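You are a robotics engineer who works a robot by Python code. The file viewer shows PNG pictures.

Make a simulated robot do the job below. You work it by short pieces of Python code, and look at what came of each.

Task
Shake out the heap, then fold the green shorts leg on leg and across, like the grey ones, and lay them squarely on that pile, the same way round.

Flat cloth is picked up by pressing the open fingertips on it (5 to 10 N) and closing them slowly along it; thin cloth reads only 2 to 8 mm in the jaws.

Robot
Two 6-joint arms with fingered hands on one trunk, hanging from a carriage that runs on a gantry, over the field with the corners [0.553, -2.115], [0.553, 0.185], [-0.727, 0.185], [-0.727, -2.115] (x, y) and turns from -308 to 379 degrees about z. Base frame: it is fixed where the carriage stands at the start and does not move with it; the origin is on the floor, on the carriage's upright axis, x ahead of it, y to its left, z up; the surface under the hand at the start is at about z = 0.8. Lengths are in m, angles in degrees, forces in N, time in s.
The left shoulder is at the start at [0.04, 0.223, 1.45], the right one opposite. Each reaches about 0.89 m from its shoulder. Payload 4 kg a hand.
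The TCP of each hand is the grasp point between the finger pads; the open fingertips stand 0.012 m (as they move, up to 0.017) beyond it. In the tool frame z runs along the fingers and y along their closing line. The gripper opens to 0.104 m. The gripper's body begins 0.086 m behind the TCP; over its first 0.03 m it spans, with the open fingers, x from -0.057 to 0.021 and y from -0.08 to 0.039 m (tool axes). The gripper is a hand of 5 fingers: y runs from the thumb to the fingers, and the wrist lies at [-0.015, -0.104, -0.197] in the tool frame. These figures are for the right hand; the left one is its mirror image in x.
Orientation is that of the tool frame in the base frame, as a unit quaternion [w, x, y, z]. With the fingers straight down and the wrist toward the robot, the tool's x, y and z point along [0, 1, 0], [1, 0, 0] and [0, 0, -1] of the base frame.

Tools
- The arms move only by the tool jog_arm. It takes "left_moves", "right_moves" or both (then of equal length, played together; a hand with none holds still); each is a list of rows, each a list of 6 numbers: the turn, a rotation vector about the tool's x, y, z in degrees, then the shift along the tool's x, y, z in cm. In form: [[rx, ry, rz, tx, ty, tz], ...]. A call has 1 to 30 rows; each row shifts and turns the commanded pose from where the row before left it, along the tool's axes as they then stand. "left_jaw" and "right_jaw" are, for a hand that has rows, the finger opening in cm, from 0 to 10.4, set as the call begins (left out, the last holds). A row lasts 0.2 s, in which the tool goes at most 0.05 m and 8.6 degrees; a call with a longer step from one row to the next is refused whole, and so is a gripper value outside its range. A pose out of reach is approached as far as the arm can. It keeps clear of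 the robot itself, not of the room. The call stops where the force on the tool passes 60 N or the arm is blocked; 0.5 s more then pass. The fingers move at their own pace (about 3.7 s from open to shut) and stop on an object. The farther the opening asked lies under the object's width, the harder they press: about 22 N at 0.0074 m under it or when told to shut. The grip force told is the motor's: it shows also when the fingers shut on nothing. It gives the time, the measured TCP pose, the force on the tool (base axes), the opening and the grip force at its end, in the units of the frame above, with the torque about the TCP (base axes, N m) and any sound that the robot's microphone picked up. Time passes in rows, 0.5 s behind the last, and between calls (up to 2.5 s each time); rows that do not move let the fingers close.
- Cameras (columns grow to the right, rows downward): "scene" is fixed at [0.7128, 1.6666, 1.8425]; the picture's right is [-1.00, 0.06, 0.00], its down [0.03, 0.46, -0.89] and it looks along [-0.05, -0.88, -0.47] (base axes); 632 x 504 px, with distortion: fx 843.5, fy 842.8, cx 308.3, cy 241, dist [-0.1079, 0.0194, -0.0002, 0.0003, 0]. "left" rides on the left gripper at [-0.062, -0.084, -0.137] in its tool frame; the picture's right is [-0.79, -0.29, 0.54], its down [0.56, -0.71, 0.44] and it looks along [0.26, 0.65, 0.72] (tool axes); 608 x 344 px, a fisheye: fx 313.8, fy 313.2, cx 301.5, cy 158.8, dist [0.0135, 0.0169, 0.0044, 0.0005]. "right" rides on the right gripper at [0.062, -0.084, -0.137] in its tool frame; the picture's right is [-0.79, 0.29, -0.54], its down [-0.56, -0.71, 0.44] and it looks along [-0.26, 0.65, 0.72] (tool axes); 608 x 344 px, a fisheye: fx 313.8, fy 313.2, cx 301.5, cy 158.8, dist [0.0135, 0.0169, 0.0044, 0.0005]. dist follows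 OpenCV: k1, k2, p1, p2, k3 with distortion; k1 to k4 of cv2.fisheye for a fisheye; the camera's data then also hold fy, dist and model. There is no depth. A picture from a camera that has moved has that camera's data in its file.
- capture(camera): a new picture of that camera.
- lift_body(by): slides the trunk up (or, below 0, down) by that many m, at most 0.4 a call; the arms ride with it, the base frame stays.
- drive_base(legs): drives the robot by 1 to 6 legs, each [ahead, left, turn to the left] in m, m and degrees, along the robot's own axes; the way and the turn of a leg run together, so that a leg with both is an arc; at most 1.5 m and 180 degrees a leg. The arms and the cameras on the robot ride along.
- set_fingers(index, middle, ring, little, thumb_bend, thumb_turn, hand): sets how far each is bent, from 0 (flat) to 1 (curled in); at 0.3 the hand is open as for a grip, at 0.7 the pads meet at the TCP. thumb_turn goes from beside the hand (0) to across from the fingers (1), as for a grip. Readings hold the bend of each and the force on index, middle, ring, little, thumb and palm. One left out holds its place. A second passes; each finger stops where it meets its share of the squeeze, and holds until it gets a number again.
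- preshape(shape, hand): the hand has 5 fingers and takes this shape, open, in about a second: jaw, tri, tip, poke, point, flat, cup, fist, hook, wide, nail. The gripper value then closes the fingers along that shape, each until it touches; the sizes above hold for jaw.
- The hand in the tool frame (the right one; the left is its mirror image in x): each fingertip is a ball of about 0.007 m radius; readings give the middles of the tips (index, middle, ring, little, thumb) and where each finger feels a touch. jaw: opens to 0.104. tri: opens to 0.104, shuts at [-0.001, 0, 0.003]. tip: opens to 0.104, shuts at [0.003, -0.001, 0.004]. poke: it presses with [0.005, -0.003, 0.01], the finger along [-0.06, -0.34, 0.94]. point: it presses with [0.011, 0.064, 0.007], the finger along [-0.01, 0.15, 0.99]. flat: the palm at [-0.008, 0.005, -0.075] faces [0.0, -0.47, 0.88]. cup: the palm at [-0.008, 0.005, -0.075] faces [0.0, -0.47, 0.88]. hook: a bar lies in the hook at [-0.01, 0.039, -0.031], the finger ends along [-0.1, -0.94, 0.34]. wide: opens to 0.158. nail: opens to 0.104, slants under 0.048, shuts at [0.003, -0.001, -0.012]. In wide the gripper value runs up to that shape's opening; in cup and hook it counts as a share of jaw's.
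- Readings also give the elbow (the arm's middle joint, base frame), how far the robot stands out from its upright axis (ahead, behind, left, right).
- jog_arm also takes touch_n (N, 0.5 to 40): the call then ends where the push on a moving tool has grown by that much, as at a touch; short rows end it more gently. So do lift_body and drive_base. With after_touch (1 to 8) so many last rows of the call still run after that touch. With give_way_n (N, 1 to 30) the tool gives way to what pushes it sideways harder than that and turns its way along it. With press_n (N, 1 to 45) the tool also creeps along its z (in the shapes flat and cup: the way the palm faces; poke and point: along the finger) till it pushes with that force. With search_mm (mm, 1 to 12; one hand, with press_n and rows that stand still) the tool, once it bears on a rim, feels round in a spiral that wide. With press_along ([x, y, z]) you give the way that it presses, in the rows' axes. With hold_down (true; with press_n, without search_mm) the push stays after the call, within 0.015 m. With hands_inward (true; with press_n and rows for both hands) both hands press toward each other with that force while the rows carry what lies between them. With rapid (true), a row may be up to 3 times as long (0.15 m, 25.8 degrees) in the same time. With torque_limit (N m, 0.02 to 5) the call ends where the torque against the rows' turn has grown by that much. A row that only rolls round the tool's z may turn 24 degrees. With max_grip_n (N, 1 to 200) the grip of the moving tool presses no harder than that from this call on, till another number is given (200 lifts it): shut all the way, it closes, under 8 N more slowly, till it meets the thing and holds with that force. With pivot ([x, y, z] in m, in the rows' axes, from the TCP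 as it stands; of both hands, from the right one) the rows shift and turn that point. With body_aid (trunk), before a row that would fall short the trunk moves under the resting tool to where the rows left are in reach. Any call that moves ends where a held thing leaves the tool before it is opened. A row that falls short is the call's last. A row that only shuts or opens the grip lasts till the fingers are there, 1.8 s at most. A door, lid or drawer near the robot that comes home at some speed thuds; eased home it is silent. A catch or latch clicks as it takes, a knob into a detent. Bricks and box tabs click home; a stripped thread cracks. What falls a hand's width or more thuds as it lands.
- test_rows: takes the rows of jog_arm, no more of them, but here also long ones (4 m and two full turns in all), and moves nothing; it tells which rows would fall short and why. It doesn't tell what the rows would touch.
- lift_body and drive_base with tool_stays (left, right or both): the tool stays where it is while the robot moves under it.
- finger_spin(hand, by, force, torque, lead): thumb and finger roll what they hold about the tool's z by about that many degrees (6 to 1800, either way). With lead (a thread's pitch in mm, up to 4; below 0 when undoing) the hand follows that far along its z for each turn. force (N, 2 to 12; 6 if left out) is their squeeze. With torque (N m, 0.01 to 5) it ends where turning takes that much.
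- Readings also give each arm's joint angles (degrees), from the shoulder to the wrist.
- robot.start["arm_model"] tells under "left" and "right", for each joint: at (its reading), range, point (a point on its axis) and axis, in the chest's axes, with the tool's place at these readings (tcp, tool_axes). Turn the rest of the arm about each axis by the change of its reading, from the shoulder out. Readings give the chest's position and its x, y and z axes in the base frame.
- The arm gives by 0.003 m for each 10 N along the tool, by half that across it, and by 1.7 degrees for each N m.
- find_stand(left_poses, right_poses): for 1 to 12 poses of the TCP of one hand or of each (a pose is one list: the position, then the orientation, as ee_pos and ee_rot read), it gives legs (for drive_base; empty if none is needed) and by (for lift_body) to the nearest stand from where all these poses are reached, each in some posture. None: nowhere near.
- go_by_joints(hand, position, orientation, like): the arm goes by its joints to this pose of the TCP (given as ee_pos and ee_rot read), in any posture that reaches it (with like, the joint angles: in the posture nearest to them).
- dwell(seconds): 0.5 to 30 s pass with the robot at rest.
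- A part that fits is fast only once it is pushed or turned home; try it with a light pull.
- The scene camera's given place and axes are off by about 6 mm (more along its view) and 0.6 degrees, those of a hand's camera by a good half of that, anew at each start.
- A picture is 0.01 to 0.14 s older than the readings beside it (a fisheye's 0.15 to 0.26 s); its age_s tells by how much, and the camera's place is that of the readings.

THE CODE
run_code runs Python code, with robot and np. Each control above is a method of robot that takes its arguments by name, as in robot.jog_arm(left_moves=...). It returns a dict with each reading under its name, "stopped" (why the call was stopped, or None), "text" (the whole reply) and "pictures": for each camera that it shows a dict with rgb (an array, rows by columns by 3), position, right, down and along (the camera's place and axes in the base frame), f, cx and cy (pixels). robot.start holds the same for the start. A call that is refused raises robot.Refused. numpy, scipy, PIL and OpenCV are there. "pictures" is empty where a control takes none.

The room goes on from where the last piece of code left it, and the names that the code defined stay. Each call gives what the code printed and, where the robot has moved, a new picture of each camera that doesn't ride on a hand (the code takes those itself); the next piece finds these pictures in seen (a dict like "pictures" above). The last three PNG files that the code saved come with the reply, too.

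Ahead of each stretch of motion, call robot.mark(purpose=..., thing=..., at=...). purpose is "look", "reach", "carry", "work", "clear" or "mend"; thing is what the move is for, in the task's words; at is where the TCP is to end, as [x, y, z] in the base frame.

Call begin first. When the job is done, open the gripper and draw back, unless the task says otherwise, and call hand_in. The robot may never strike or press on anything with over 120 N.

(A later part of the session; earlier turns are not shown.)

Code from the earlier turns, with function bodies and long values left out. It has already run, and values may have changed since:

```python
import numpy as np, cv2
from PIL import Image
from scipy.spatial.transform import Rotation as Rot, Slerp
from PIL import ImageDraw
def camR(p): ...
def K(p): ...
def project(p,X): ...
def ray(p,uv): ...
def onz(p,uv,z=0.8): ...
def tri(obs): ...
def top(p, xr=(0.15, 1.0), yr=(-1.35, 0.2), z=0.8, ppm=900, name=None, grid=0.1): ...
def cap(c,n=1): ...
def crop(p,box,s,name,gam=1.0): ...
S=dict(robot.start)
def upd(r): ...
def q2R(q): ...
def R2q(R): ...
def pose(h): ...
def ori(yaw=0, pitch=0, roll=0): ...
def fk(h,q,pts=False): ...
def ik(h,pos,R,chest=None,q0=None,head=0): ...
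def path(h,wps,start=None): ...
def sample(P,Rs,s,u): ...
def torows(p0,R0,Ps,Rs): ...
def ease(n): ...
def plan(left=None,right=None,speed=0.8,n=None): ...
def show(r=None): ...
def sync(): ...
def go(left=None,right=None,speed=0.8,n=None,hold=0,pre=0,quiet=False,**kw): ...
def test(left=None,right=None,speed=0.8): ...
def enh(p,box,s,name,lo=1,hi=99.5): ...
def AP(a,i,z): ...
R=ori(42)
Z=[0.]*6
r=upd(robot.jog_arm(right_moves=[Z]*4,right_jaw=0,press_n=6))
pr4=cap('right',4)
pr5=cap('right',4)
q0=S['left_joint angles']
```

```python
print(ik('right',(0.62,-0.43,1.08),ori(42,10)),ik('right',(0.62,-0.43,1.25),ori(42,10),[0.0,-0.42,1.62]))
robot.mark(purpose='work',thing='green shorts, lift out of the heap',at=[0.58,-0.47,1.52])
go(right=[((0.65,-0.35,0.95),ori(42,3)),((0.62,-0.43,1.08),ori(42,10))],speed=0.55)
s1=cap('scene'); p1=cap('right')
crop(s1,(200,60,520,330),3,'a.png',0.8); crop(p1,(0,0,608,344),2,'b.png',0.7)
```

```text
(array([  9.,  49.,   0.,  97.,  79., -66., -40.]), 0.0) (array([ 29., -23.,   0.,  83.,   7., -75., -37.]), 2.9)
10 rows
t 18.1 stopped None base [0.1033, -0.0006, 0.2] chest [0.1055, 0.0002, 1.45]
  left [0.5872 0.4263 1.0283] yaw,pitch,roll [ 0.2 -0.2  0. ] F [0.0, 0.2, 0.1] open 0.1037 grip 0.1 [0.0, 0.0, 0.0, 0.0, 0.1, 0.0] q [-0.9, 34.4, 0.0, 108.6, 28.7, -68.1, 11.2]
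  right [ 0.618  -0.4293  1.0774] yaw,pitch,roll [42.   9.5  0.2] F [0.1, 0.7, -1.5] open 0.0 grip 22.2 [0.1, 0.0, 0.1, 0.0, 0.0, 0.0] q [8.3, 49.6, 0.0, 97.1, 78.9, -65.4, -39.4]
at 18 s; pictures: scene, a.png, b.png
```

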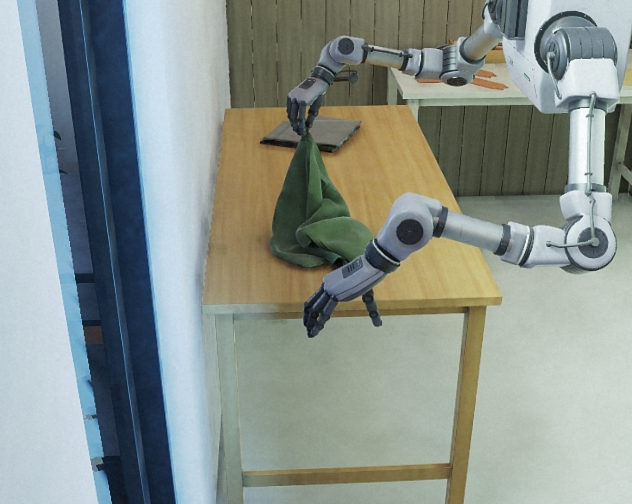

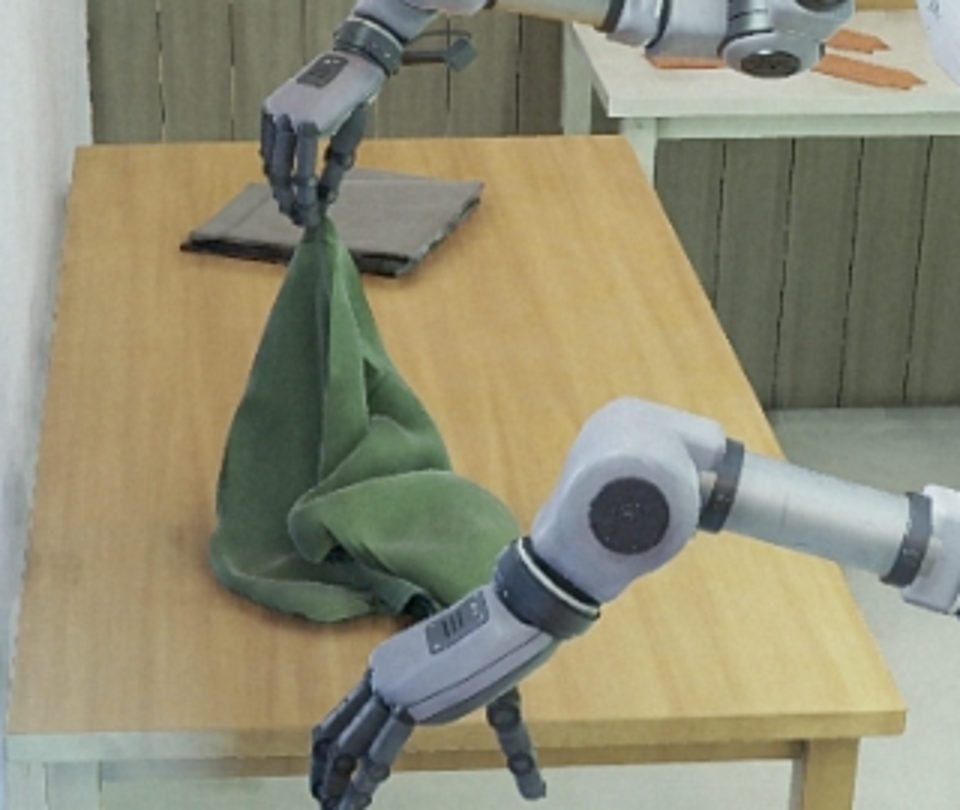

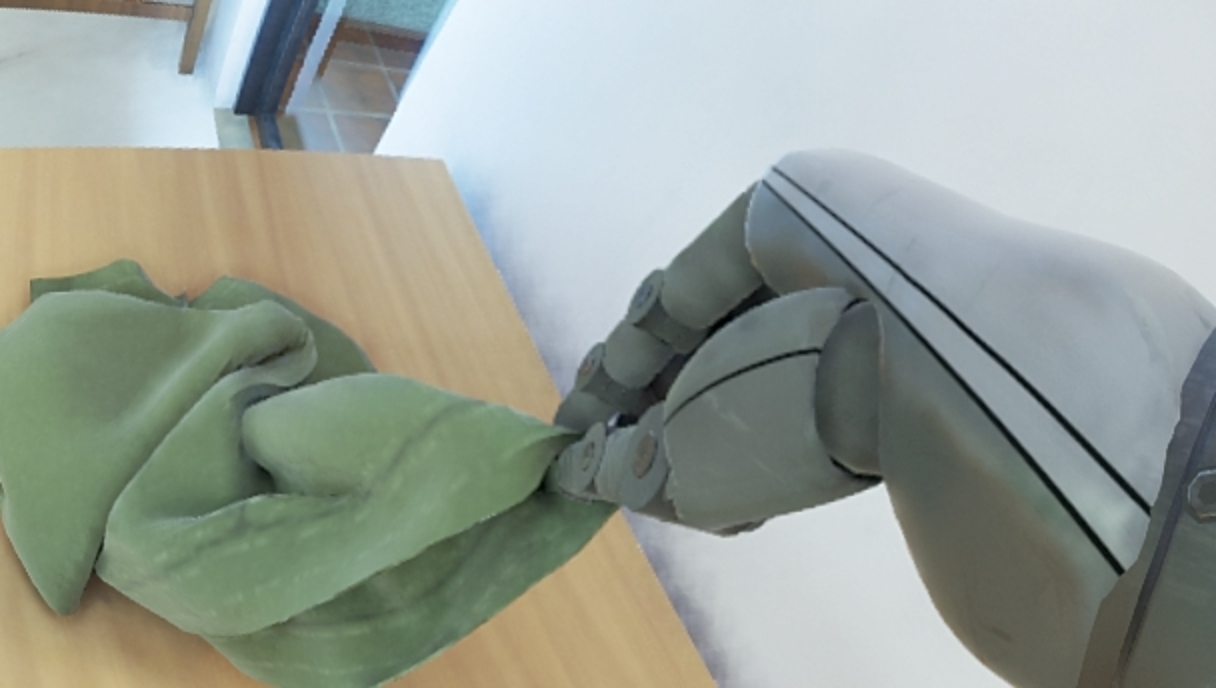

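```python
r=upd(robot.lift_body(by=0.17)); sync(); show(r)
r=upd(robot.drive_base(legs=[[-0.10,-0.38,0]],tool_stays='right')); sync(); show(r)
w=[((0.60,-0.44,1.38),ori(45,24)),((0.58,-0.45,1.53),ori(48,42))]
test(right=w)
s1=cap('scene'); p1=cap('right'); p2=cap('left')
crop(s1,(200,0,520,330),3,'a.png',0.8); crop(p1,(0,0,608,344),2,'b.png',0.7); crop(p2,(0,0,608,344),2,'c.png',0.7)
```

```text
t 21.3 stopped None base [0.1033, -0.0006, 0.2] chest [0.1056, 0.0001, 1.6192]
  left [0.5874 0.4261 1.1978] yaw,pitch,roll [ 0.2 -0.2  0. ] F [0.1, -0.1, 0.0] open 0.1037 grip 0.1 [0.0, 0.0, 0.0, 0.0, 0.0, 0.0] q [-0.9, 34.4, 0.0, 108.6, 28.7, -68.1, 11.2]
  right [ 0.6182 -0.4294  1.2471] yaw,pitch,roll [42.   9.9 -0.2] F [0.4, 0.3, -2.1] open 0.0 grip 22.4 [0.0, 0.1, 0.1, 0.0, 0.1, 0.1] q [7.9, 49.9, 0.0, 97.4, 79.2, -64.6, -39.5]
t 28.1 stopped None base [0.0261, -0.301, -0.3] chest [0.0265, -0.3016, 1.6192]
  left [0.5127 0.1191 1.1981] yaw,pitch,roll [-0.4 -0.2 -0. ] F [0.0, 0.1, 0.1] open 0.1037 grip 0.1 [0.0, 0.0, 0.0, 0.0, 0.0, 0.0] q [-0.8, 34.4, 0.0, 108.7, 28.7, -68.2, 11.2]
  right [ 0.6154 -0.4397  1.2477] yaw,pitch,roll [41.5  9.9 -0.2] F [-0.1, 0.3, -1.5] open 0.0 grip 21.6 [0.0, 0.0, 0.1, 0.0, 0.1, 0.0] q [23.2, -7.2, 0.0, 97.9, 22.1, -83.9, -36.1]
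8 rows every row is in reach
right fingertips at the last pose, as now bent (base frame): [[0.581, -0.439, 1.532], [0.594, -0.449, 1.53], [0.599, -0.467, 1.529], [0.607, -0.484, 1.54], [0.58, -0.451, 1.525]]
at 28 s; pictures: scene, a.png, b.png, c.png
```

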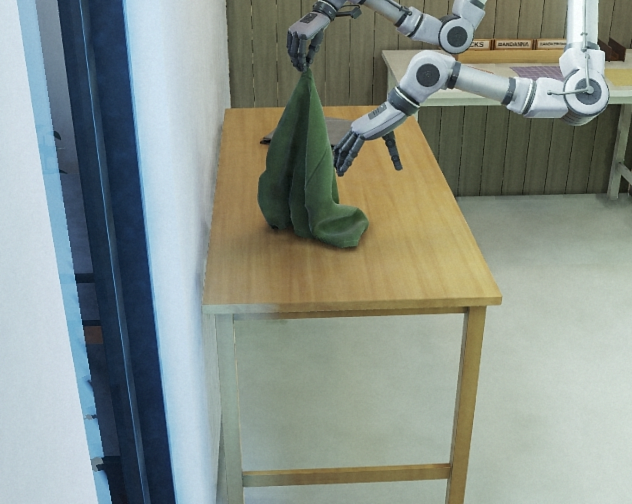

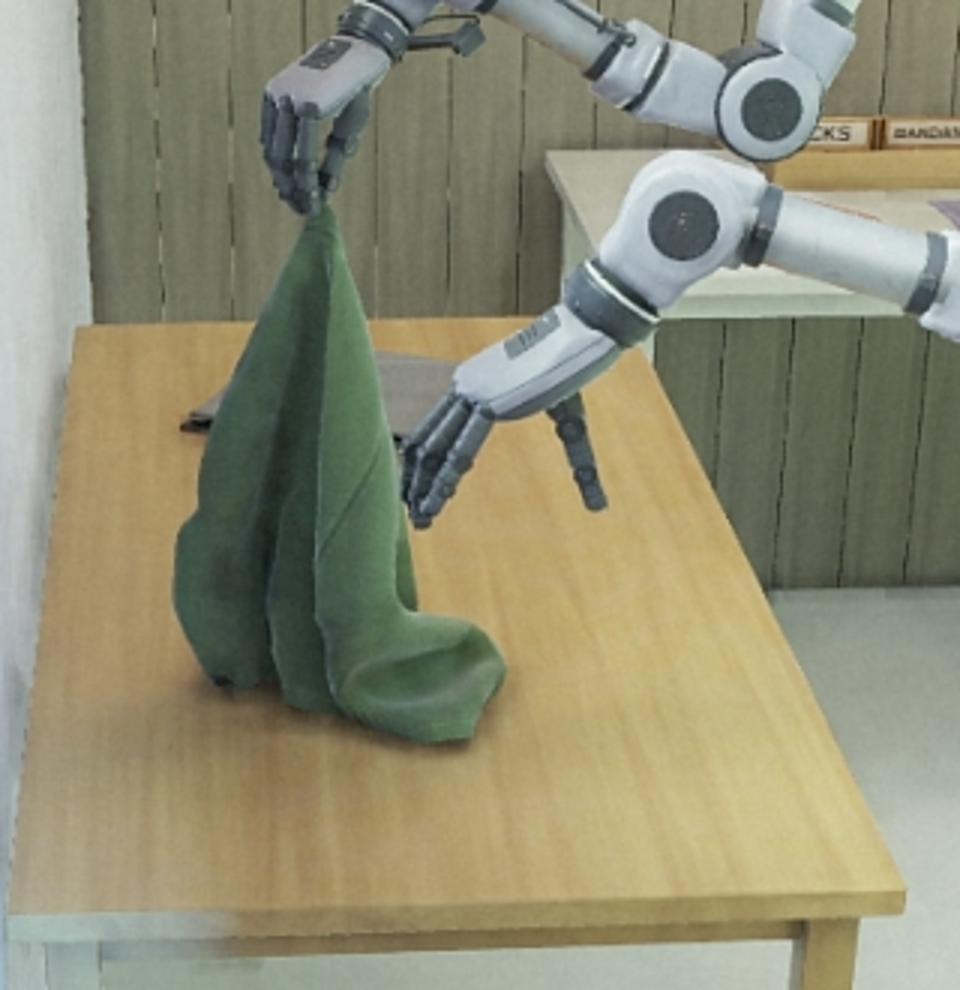

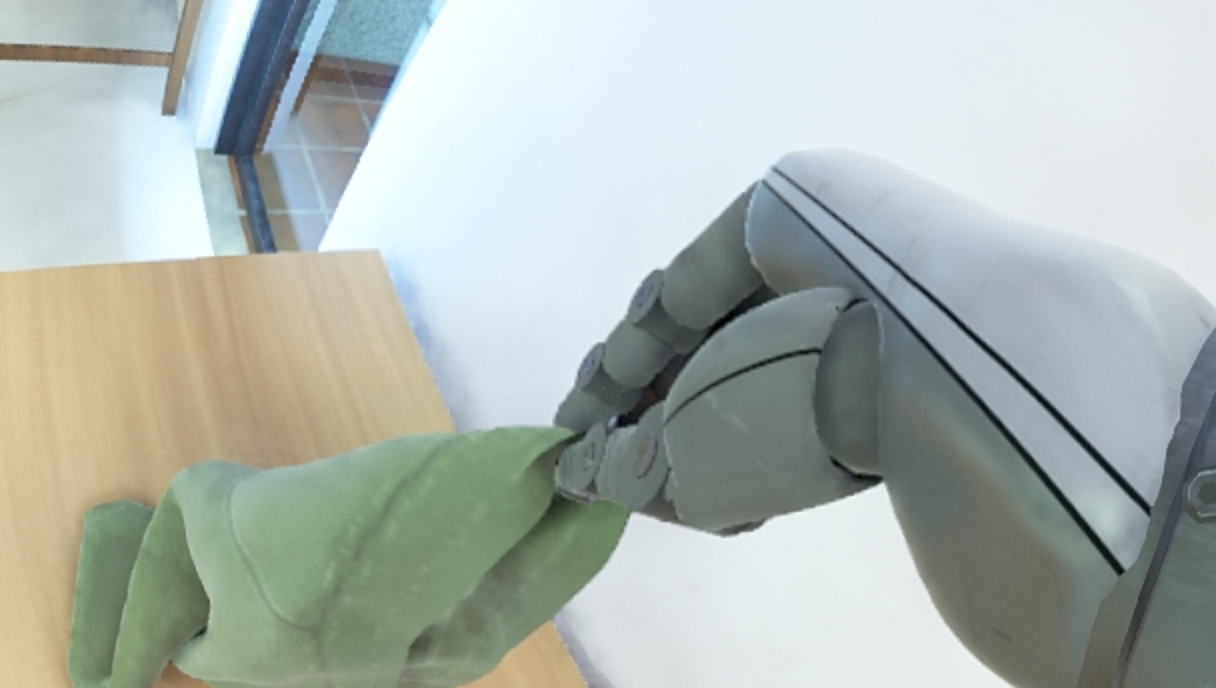

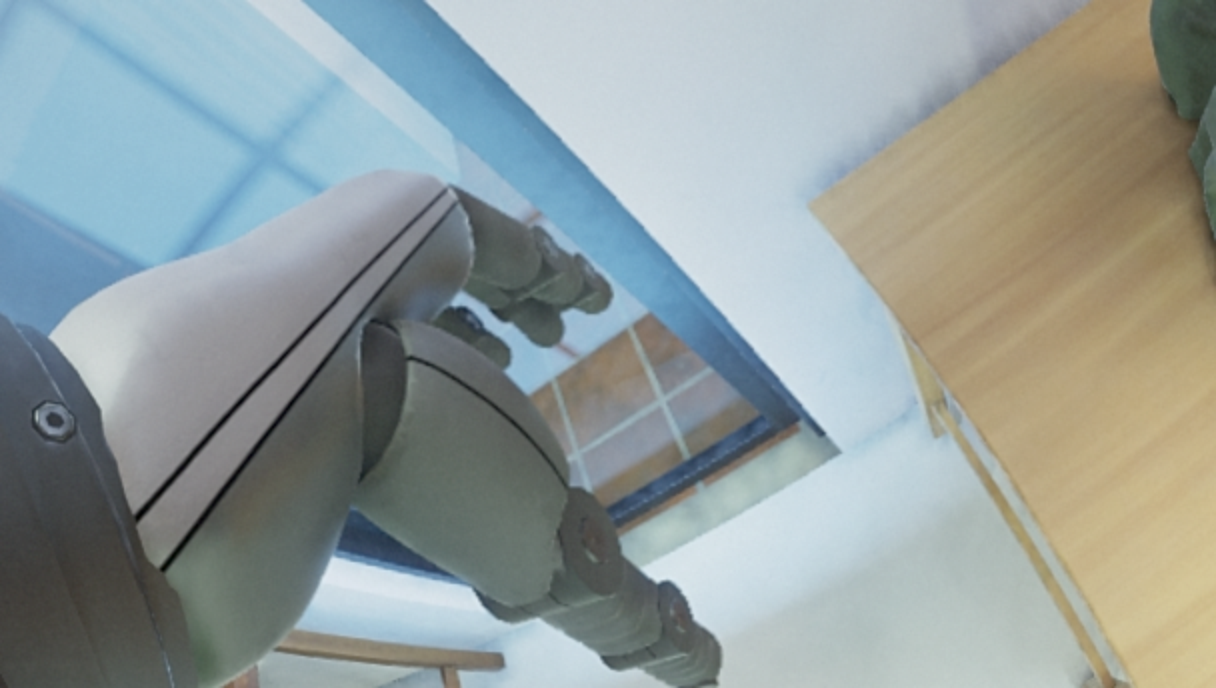

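```python
print(r['text'][:300])
def orib(yaw,pitch,spin): return ori(yaw,pitch)*Rot.from_euler('z',spin,degrees=True)
def chk(h,w,chest=None,head=0,step=1):
    out,end,tr=plan(**{h:w}); q=S[h+'_joint angles']
    for i in range(0,len(tr[h][0])):
        q,e=ik(h,tr[h][0][i],tr[h][1][i],chest,q,head)
        if i%step==0 or e>1 or i==len(tr[h][0])-1: print(h,i,np.round(tr[h][0][i],3),q,e)
wr=[((0.60,-0.45,1.38),ori(28,18)),((0.57,-0.46,1.52),ori(5,32))]
wl=[((0.44,-0.03,1.15),orib(-25,40,-40)),((0.36,-0.20,1.10),orib(-55,80,-85))]
chk('right',wr,step=2); chk('left',wl,step=2)
test(left=wl,right=wr)
```

```text
time: 28.1
left_ee_pos: [0.5127, 0.1191, 1.1981]
left_ee_rot: [-0.001, 0.71, 0.705, -0.001]
left_force: [0.0, 0.1, 0.1]
left_wrist_torque: [-0.01, 0.0, -0.02]
left_opening: 0.1037
left_finger_force: 0.1
left_shape: jaw
left_bend: [0.3, 0.3, 0.3, 0.3, 0.3, 0.98]
left_finger forces: [0.0, 0.0, 0.0, 0.
right 0 [ 0.614 -0.441  1.268] [ 23.  -7.   0. 102.  21. -85. -33.] 0.0
right 2 [ 0.605 -0.448  1.348] [ 24. -10.   0. 114.  16. -91. -24.] 0.0
right 4 [ 0.591 -0.454  1.432] [ 27. -17.   0. 124.   2. -94. -20.] 0.0
right 5 [ 0.582 -0.457  1.472] [ 29. -23.   0. 128.  -7. -94. -20.] 1.7
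right 6 [ 0.575 -0.459  1.503] [ 32. -23.   0. 130.  -9. -96. -17.] 13.6
right 7 [ 0.57 -0.46  1.52] [ 34. -23.   0. 131. -10. -97. -15.] 20.3
left 0 [0.507 0.107 1.194] [ -3.  33.   0. 110.  27. -65.  13.] 0.0
left 2 [0.484 0.061 1.179] [-14.  27.   0. 116.  18. -49.  22.] 0.0
left 4 [0.46  0.011 1.163] [-23.  15.   0. 116.   7. -31.  27.] 0.0
left 6 [ 0.436 -0.038  1.148] [-28.   3.   0. 113.   6. -13.  26.] 0.0
left 8 [ 0.414 -0.084  1.133] [-31.   1.   0. 115.  36. -12.   7.] 0.0
left 10 [ 0.393 -0.13   1.12 ] [-33.   3.   0. 114.  77. -11. -19.] 0.0
left 12 [ 0.372 -0.173  1.107] [-32.   8.   0. 103. 134. -18. -59.] 0.0
left 14 [ 0.36 -0.2   1.1 ] [-31.   5.   0.  95. 143. -27. -63.] 0.0
15 rows right hand would fall short: row 9, 10, 11, 12, 13, 14, 15 (row 9: the arm would meet the robot's body; short by 0.02 m and 4.0 degrees; the last pose is in reach with the trunk moved by -0.45 m; with body_aid the robot looks for a place from which the rows are in reach)
left fingertips at the last pose, as now bent (base frame): [[0.41, -0.172, 1.115], [0.411, -0.168, 1.095], [0.408, -0.161, 1.075], [0.394, -0.144, 1.054], [0.313, -0.234, 1.095]]
right fingertips at the last pose, as now bent (base frame): [[0.578, -0.453, 1.521], [0.58, -0.469, 1.519], [0.571, -0.485, 1.52], [0.568, -0.503, 1.532], [0.568, -0.461, 1.515]]
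at 29 s; pictures: scene
```

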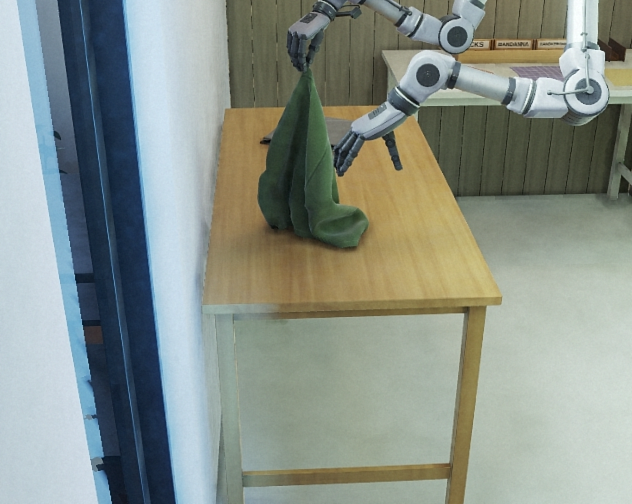

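```python
wr=[((0.60,-0.49,1.38),ori(22,18)),((0.57,-0.55,1.52),ori(-8,32))]
wl=[((0.44,-0.03,1.15),ori(-20,14)),((0.38,-0.16,1.12),ori(-45,30))]
chk('right',wr,step=3); chk('left',wl,step=3)
test(left=wl,right=wr,speed=0.6)
```

```text
right 0 [ 0.614 -0.447  1.268] [ 23.  -6.   0. 102.  22. -85. -33.] 0.0
right 3 [ 0.6   -0.491  1.382] [ 24.  -5.   0. 120.  13. -91. -15.] 0.0
right 6 [ 0.58  -0.533  1.484] [ 30. -13.   0. 130. -10. -94.  -9.] 0.0
right 8 [ 0.57 -0.55  1.52] [ 33. -17.   0. 131. -21. -92.  -9.] 0.0
left 0 [0.504 0.102 1.192] [ -3.  32.   0. 111.  28. -67.   9.] 0.0
left 3 [0.456 0.003 1.159] [-15.  20.   0. 120.  25. -55.  -6.] 0.0
left 6 [ 0.41  -0.093  1.134] [-24.  10.   0. 123.  41. -47. -36.] 0.0
left 9 [ 0.38 -0.16  1.12] [-26.   7.   0. 120.  61. -48. -62.] 0.0
13 rows right hand would fall short: row 12, 13 (row 12: the arm would meet the robot's body; short by 0.006 m and 1.0 degrees; the last pose is in reach with the trunk moved by -0.05 m; with body_aid the robot looks for a place from which the rows are in reach)
left fingertips at the last pose, as now bent (base frame): [[0.409, -0.204, 1.146], [0.425, -0.19, 1.146], [0.438, -0.174, 1.149], [0.446, -0.148, 1.163], [0.345, -0.124, 1.088]]
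right fingertips at the last pose, as now bent (base frame): [[0.58, -0.545, 1.521], [0.578, -0.561, 1.519], [0.566, -0.575, 1.52], [0.558, -0.591, 1.532], [0.568, -0.55, 1.515]]
at 29 s; pictures: scene
```

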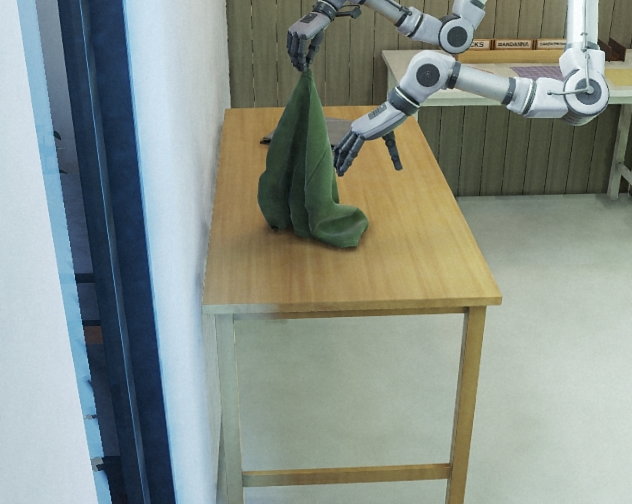

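```python
wr=[((0.605,-0.495,1.38),ori(22,18)),((0.59,-0.565,1.51),ori(-8,30))]
out,_,_=plan(wl,wr,0.6); t=robot.test_rows(**out)['text']; print(t[:200])
if t.startswith('every row'):
    robot.mark(purpose='work',thing='green shorts, lift until they hang free',at=[0.59,-0.565,1.51])
    go(left=wl,right=wr,speed=0.6,left_jaw=6.0,hold=2)
    s1=cap('scene',3); p1=cap('right',3); p2=cap('left',3)
    crop(s1,(200,0,460,260),4,'a.png',0.7); crop(p1,(0,0,608,344),2,'b.png',0.7); crop(p2,(0,0,608,344),2,'c.png',0.7)
```

```text
every row is in reach
left fingertips at the last pose, as now bent (base frame): [[0.409, -0.204, 1.146], [0.425, -0.19, 1.146], [0.438, -0.174, 1.149], [0.446, -0.148, 1.163], [0.345, -0.124, 1.088]
15 rows
t 31.9 stopped None base [0.0262, -0.3009, -0.3] chest [0.0266, -0.3012, 1.6193]
  left [ 0.3803 -0.159   1.1197] yaw,pitch,roll [-44.8  30.1   0.4] F [-0.6, 0.0, 0.0] open 0.0605 grip 0.1 [0.0, 0.0, 0.0, 0.0, 0.1, 0.0] q [-26.9, 7.5, 0.0, 120.4, 61.1, -47.4, -62.2]
  right [ 0.5895 -0.5645  1.5101] yaw,pitch,roll [-8.3 30.   0.1] F [0.6, 0.4, -2.8] open 0.0 grip 22.7 [0.0, 0.0, 0.0, 0.0, 0.0, 0.1] q [33.5, -11.3, 0.0, 126.9, -16.6, -92.1, -3.9]
at 33 s; pictures: scene, a.png, b.png, c.png
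```

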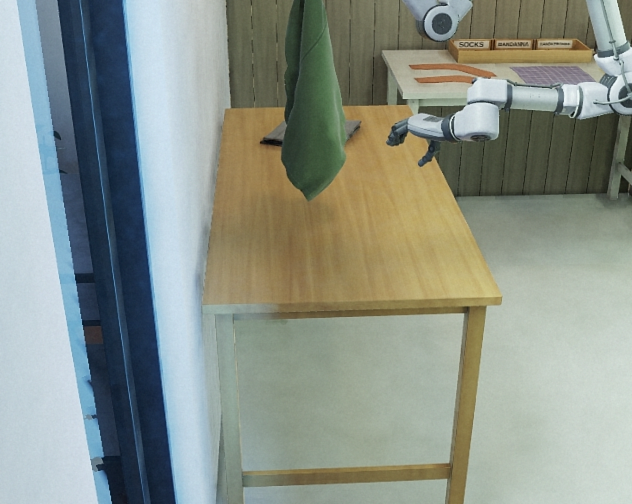

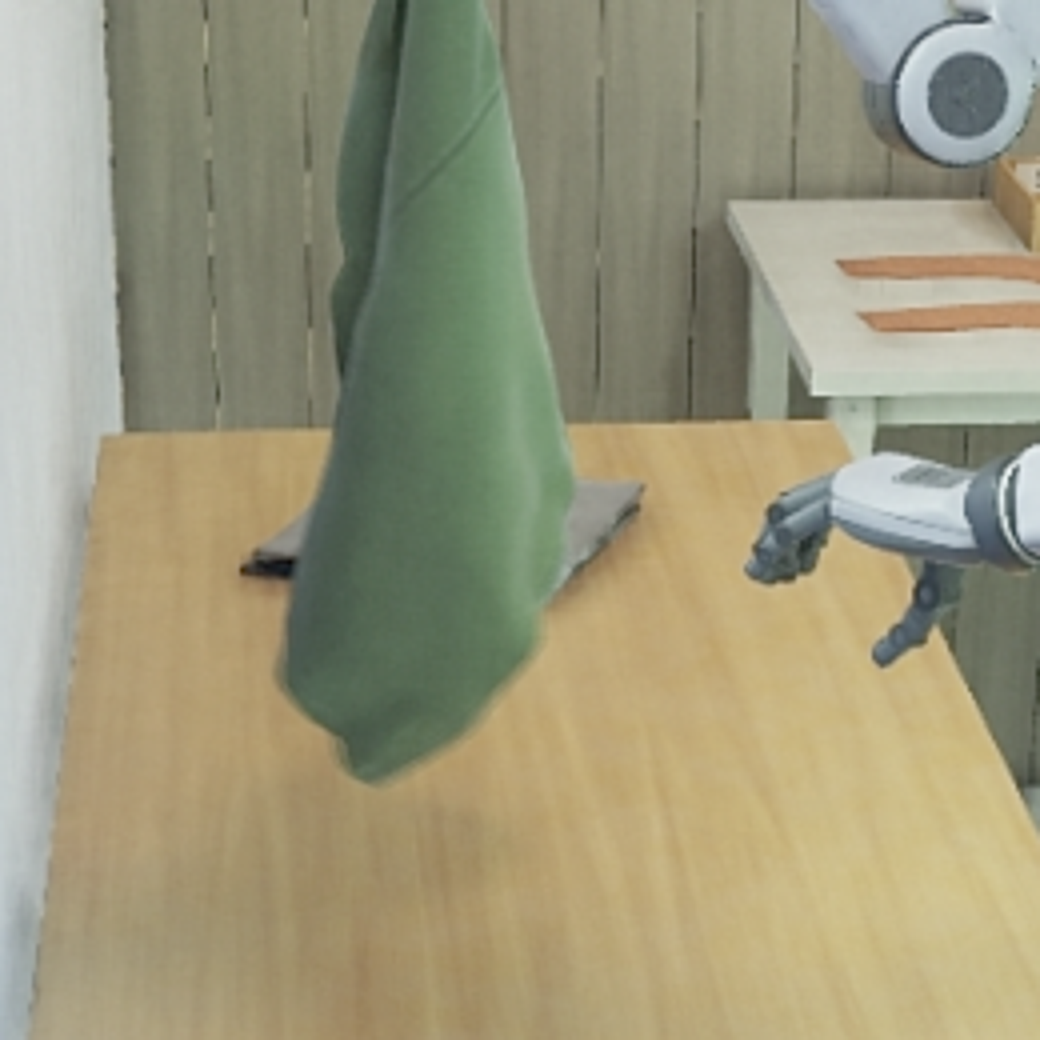

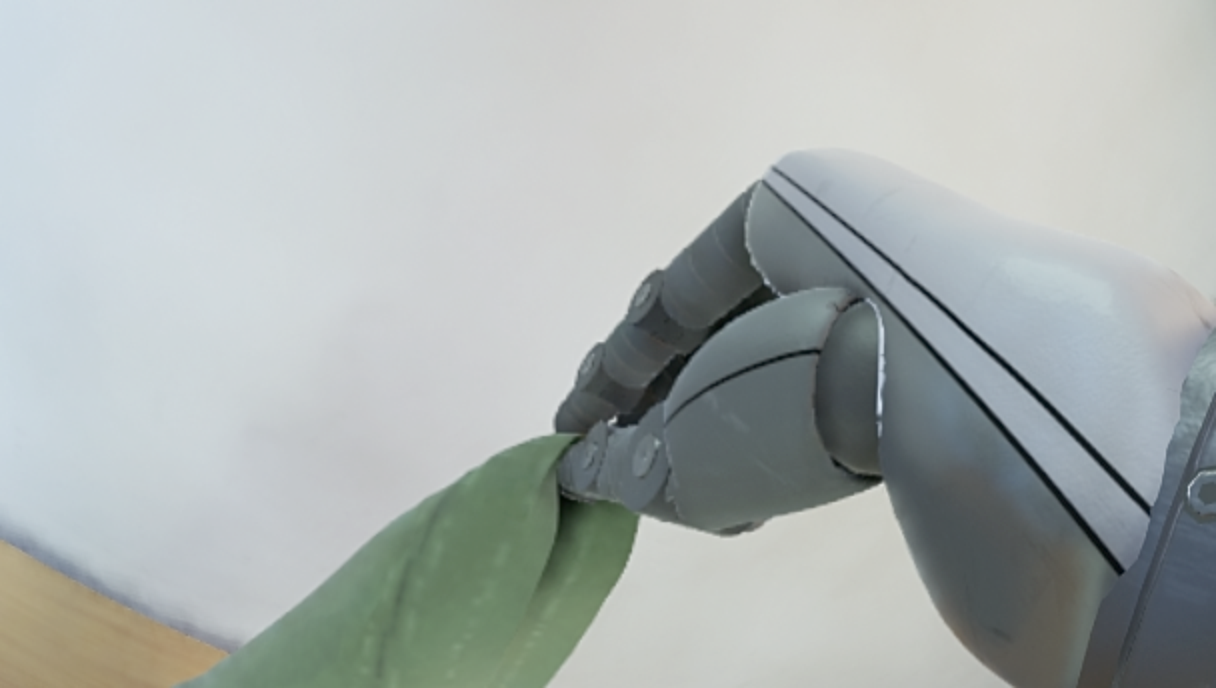

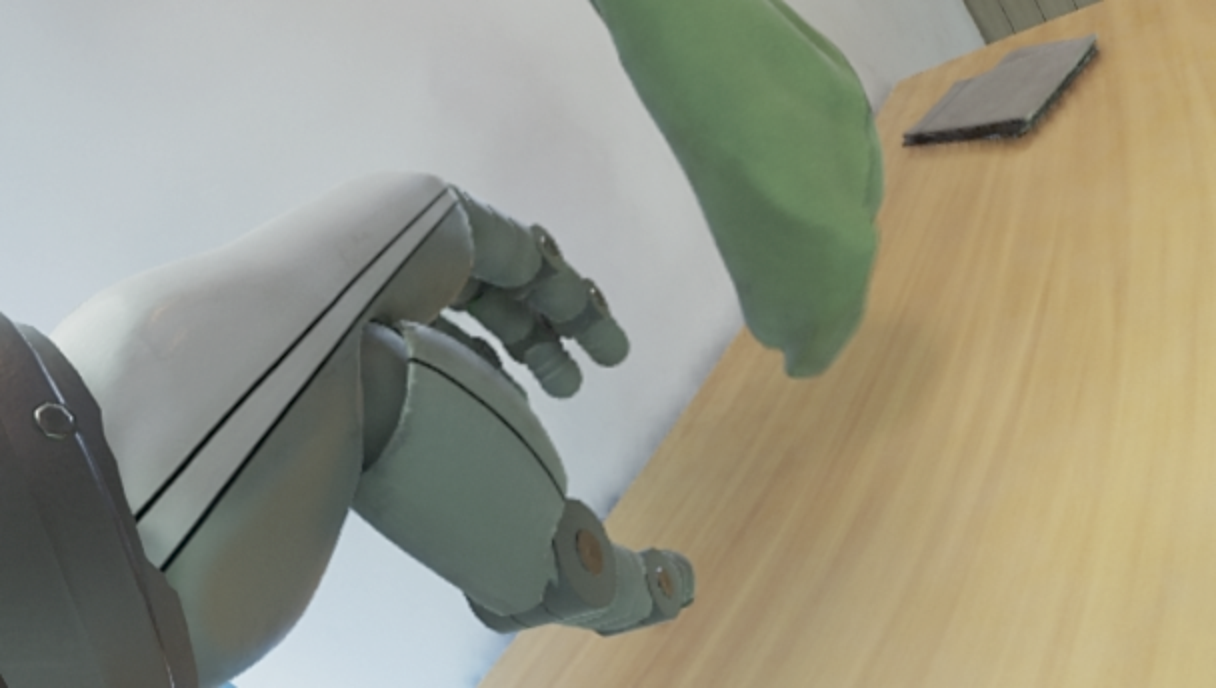

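```python
for i in range(3):
    s1=cap('scene'); p2=cap('left')
    a=crop(s1,(250,0,380,215),4,'t.png',0.7); b=crop(p2,(270,0,470,215),4,'t.png',0.7)
    I=Image.new('RGB',(a.width+b.width,a.height)); I.paste(a,(0,0)); I.paste(b,(a.width,0)); I.save('abc'[i]+'.png')
    if i<2: r=upd(robot.dwell(seconds=0.7)); print(r['time'],r['right_force'])
import os; os.remove('t.png')
```

```text
36.7 [0.5, 0.2, -2.7]
38.2 [0.5, 0.3, -2.7]
at 38 s; pictures: scene, a.png, b.png, c.png
```

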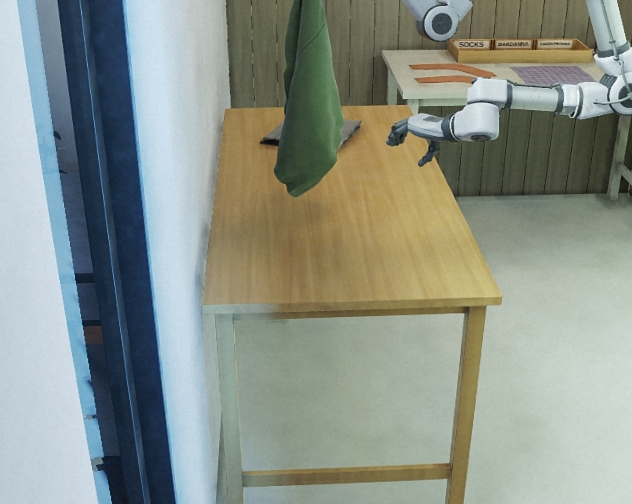

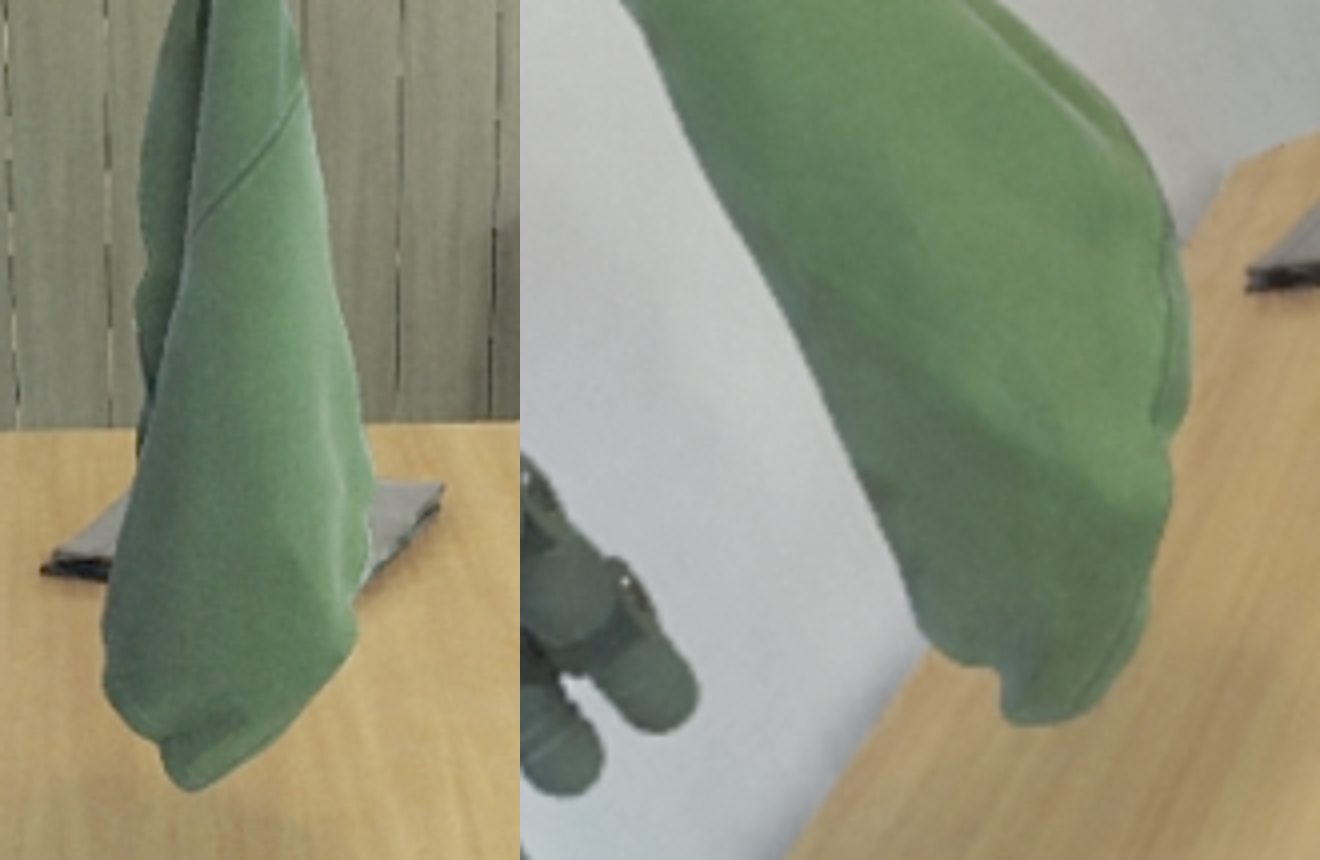

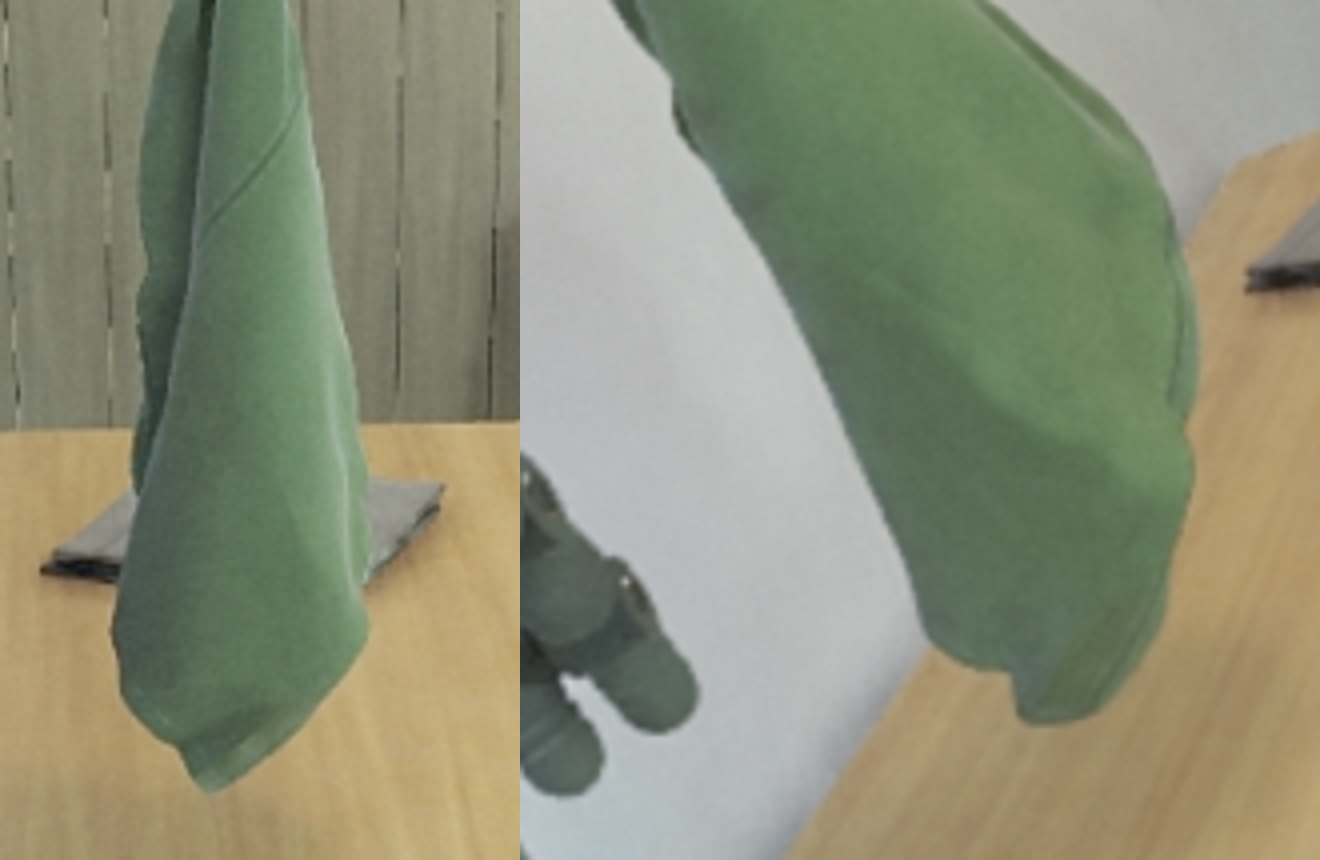

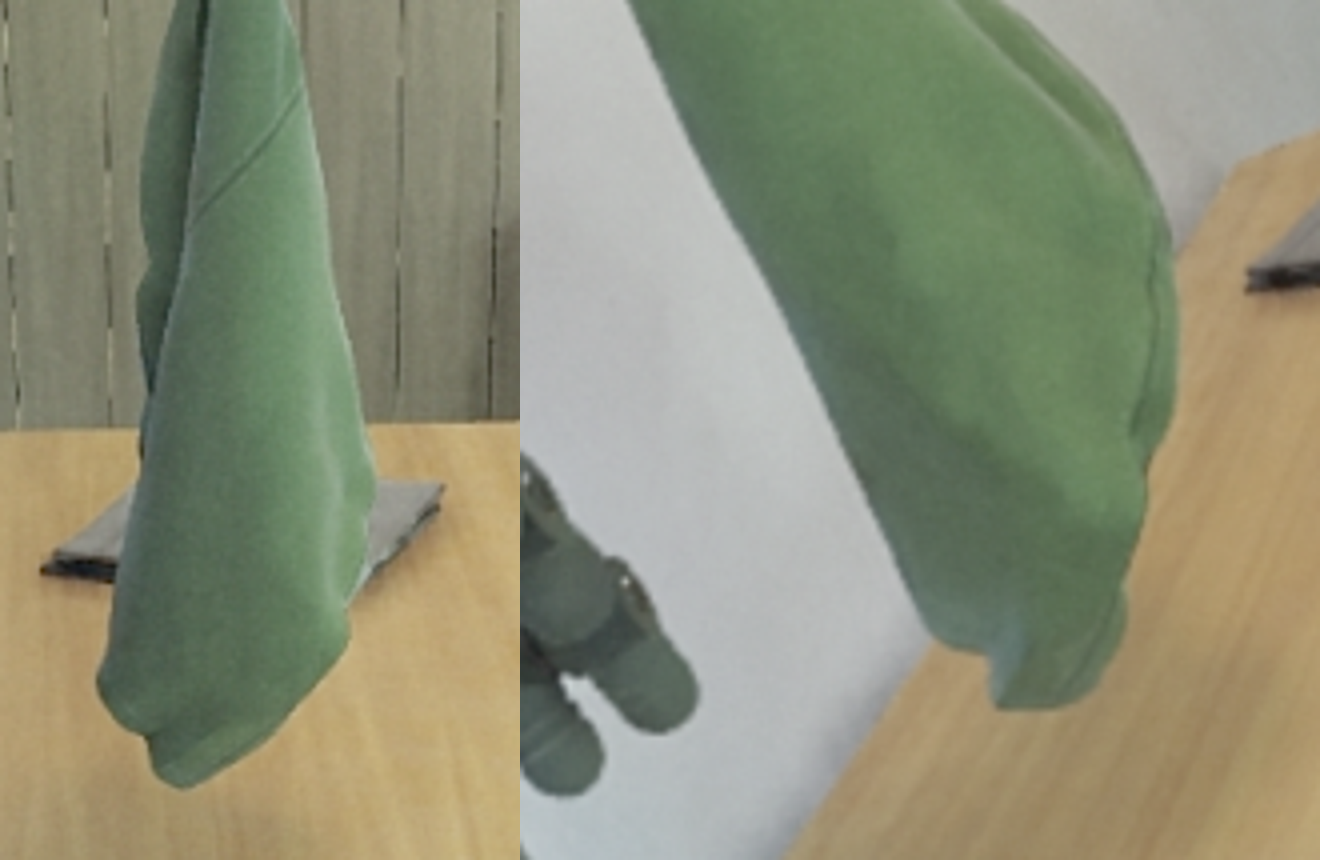

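```python
def tilt(yaw,tx=0,ty=0):
    # hand yawed, then leaned: tx>0 points the fingers to the left, ty>0 points them ahead
    return Rot.from_euler('x',tx,degrees=True)*Rot.from_euler('y',-ty,degrees=True)*ori(yaw)
def ok(left=None,right=None,speed=0.95):
    out,_,_=plan(left,right,speed)
    t=robot.test_rows(**{k:v[:30] for k,v in out.items()})['text']
    return 'OK' if t.startswith('every row') else t.split('\n')[0][:170]
q0=S['right_joint angles']
for yaw,tx,ty in [(-70,0,30),(-70,20,30),(-90,20,30),(-90,40,30),(-110,20,30),(-110,30,45),(-90,30,50)]:
    for pos in [(0.58,-0.50,1.44),(0.58,-0.58,1.44)]:
        R_=tilt(yaw,tx,ty); q,e=ik('right',pos,R_,q0=q0)
        print(yaw,tx,ty,pos,q,e)
```

```text
-70 0 30 (0.58, -0.5, 1.44) [ 34. -23.   0. 107. -50. -97.  57.] 49.4
-70 0 30 (0.58, -0.58, 1.44) [ 29. -20.   0. 112. -54. -90.  56.] 0.0
-70 20 30 (0.58, -0.5, 1.44) [  34.  -23.    0.  113.  -41. -105.   66.] 15.5
-70 20 30 (0.58, -0.58, 1.44) [  33.  -10.    0.  116.  -31. -109.   69.] 0.0
-90 20 30 (0.58, -0.5, 1.44) [  39.  -23.    0.  106.  -45. -115.   85.] 7.8
-90 20 30 (0.58, -0.58, 1.44) [  37.  -11.    0.  110.  -36. -115.   85.] 12.2
-90 40 30 (0.58, -0.5, 1.44) [  34.  -20.    0.  114.  -29. -115.   97.] 31.9
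-90 40 30 (0.58, -0.58, 1.44) [  29.   10.    0.  121.   13. -115.  115.] 44.0
-110 20 30 (0.58, -0.5, 1.44) [  38.  -23.    0.  102.  -45. -115.  103.] 35.2
-110 20 30 (0.58, -0.58, 1.44) [  37.  -14.    0.  106.  -41. -115.  101.] 45.7
-110 30 45 (0.58, -0.5, 1.44) [  34.  -23.    0.  113.  -36. -115.  115.] 13.8
-110 30 45 (0.58, -0.58, 1.44) [  32.   -9.    0.  117.  -24. -115.  118.] 30.3
-90 30 50 (0.58, -0.5, 1.44) [  30.  -23.    0.  118.  -36. -105.   99.] 19.7
-90 30 50 (0.58, -0.58, 1.44) [  29.  -10.    0.  121.  -26. -108.  103.] 0.0
at 38 s; pictures: none, as the robot has not moved
```

```python
def upright(p,target,fov=60,size=900,name=None,gam=0.7,marks=None):
    o=np.array(p['position']); a=np.array(target,float)-o; a/=np.linalg.norm(a)
    rt=np.cross(a,[0,0,1.]); rt/=np.linalg.norm(rt); dn=np.cross(a,rt)
    f=size/2/np.tan(np.radians(fov/2)); g=(np.arange(size)-size/2)/f
    U,V=np.meshgrid(g,g); D=a+U[...,None]*rt+V[...,None]*dn
    uv=project(p,o+D.reshape(-1,3)).astype(np.float32)
    im=cv2.remap(np.ascontiguousarray(p['rgb']),uv[:,0].reshape(size,size),uv[:,1].reshape(size,size),cv2.INTER_CUBIC)
    I=Image.fromarray((255*(im/255.)**gam).astype(np.uint8)); d=ImageDraw.Draw(I)
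    for X,t in (marks or []):
        v=np.array(X)-o; u=size/2+f*(v@rt)/(v@a); w=size/2+f*(v@dn)/(v@a)
        d.ellipse([u-2,w-2,u+2,w+2],fill=(255,0,0)); d.text((u+4,w-5),t,fill=(255,0,0))
    if name: I.save(name)
    vc=dict(position=o,right=rt,down=dn,along=a,f=f,fy=f,cx=size/2,cy=size/2,dist=np.zeros(5),model='radial',rgb=np.array(I))
    return vc
mk=[((0.59,-0.565,z),'%.2f'%z) for z in np.arange(0.85,1.52,0.05)]
upright(p2,(0.59,-0.565,1.1),60,900,'a.png',marks=mk)
upright(s1,(0.59,-0.565,1.1),16,900,'b.png',marks=mk)
```

```text
at 38 s; pictures: a.png, b.png
```

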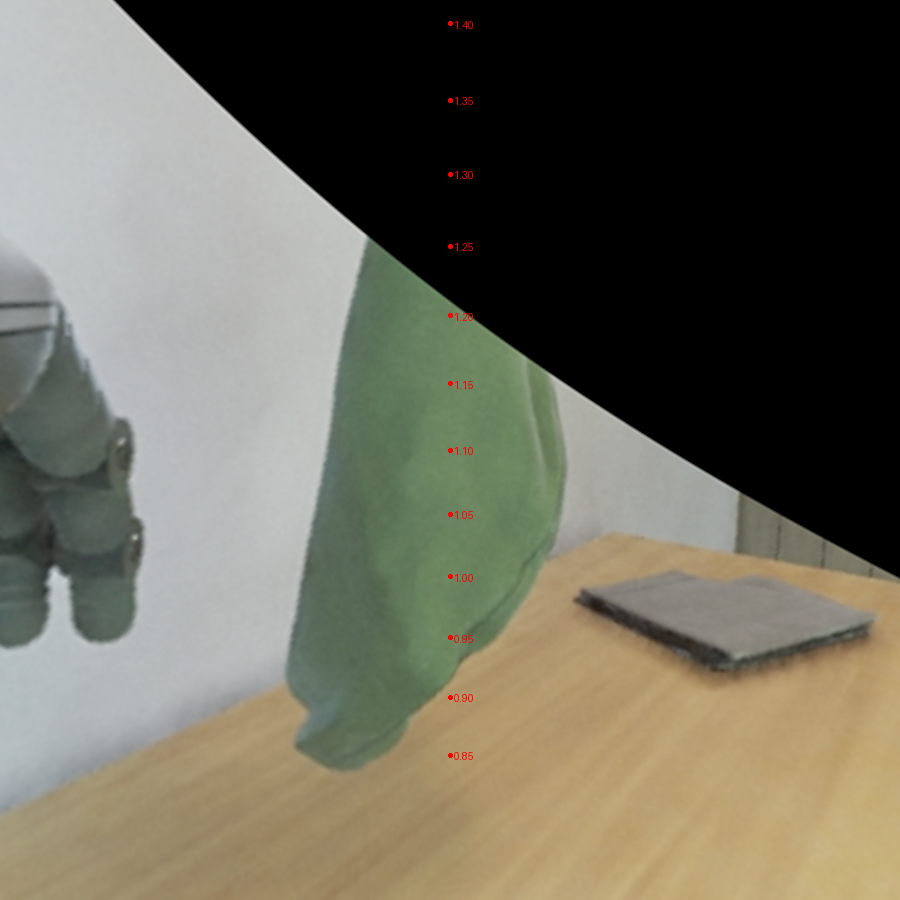

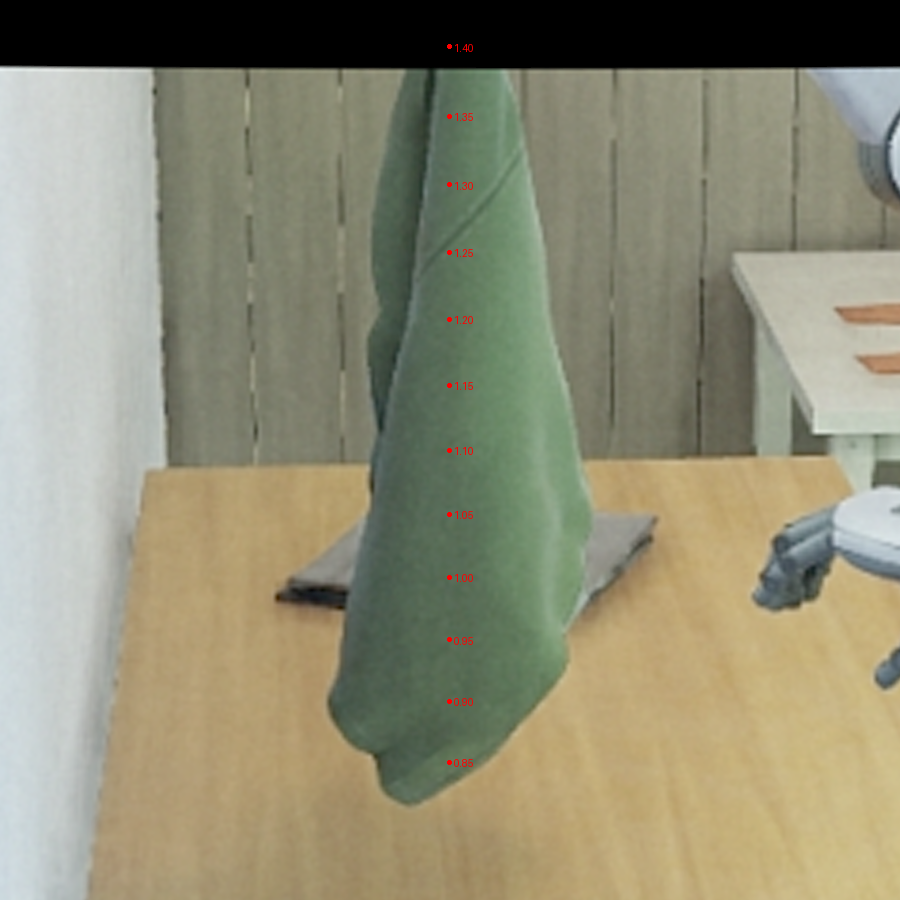

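```python
for R_,pos in [(tilt(-85,15,35),(0.60,-0.62,1.47)),(tilt(-85,15,35),(0.62,-0.62,1.47)),(tilt(-95,20,45),(0.62,-0.62,1.47)),(tilt(-95,20,45),(0.62,-0.64,1.47))]:
    w=[(pos,R_),((pos[0],pos[1],1.42),R_)]
    print(pos,ik('right',pos,R_),ik('right',w[1][0],R_),ok(right=w))
```

```text
(0.6, -0.62, 1.47) (array([  40.,   -4.,    0.,  110.,  -32., -113.,   81.]), 0.0) (array([  33.,   -5.,    0.,  110.,  -31., -106.,   84.]), 0.0) OK
(0.62, -0.62, 1.47) (array([  42.,   -4.,    0.,  105.,  -31., -111.,   83.]), 0.0) (array([  35.,   -4.,    0.,  105.,  -30., -105.,   86.]), 0.0) OK
(0.62, -0.62, 1.47) (array([  40.,   -3.,    0.,  109.,  -26., -112.,  100.]), 0.0) (array([  33.,   -3.,    0.,  108.,  -25., -105.,  103.]), 0.0) OK
(0.62, -0.64, 1.47) (array([  40.,    1.,    0.,  109.,  -22., -112.,  102.]), 0.0) (array([  33.,    1.,    0.,  109.,  -21., -106.,  104.]), 0.0) OK
at 41 s; pictures: scene
```

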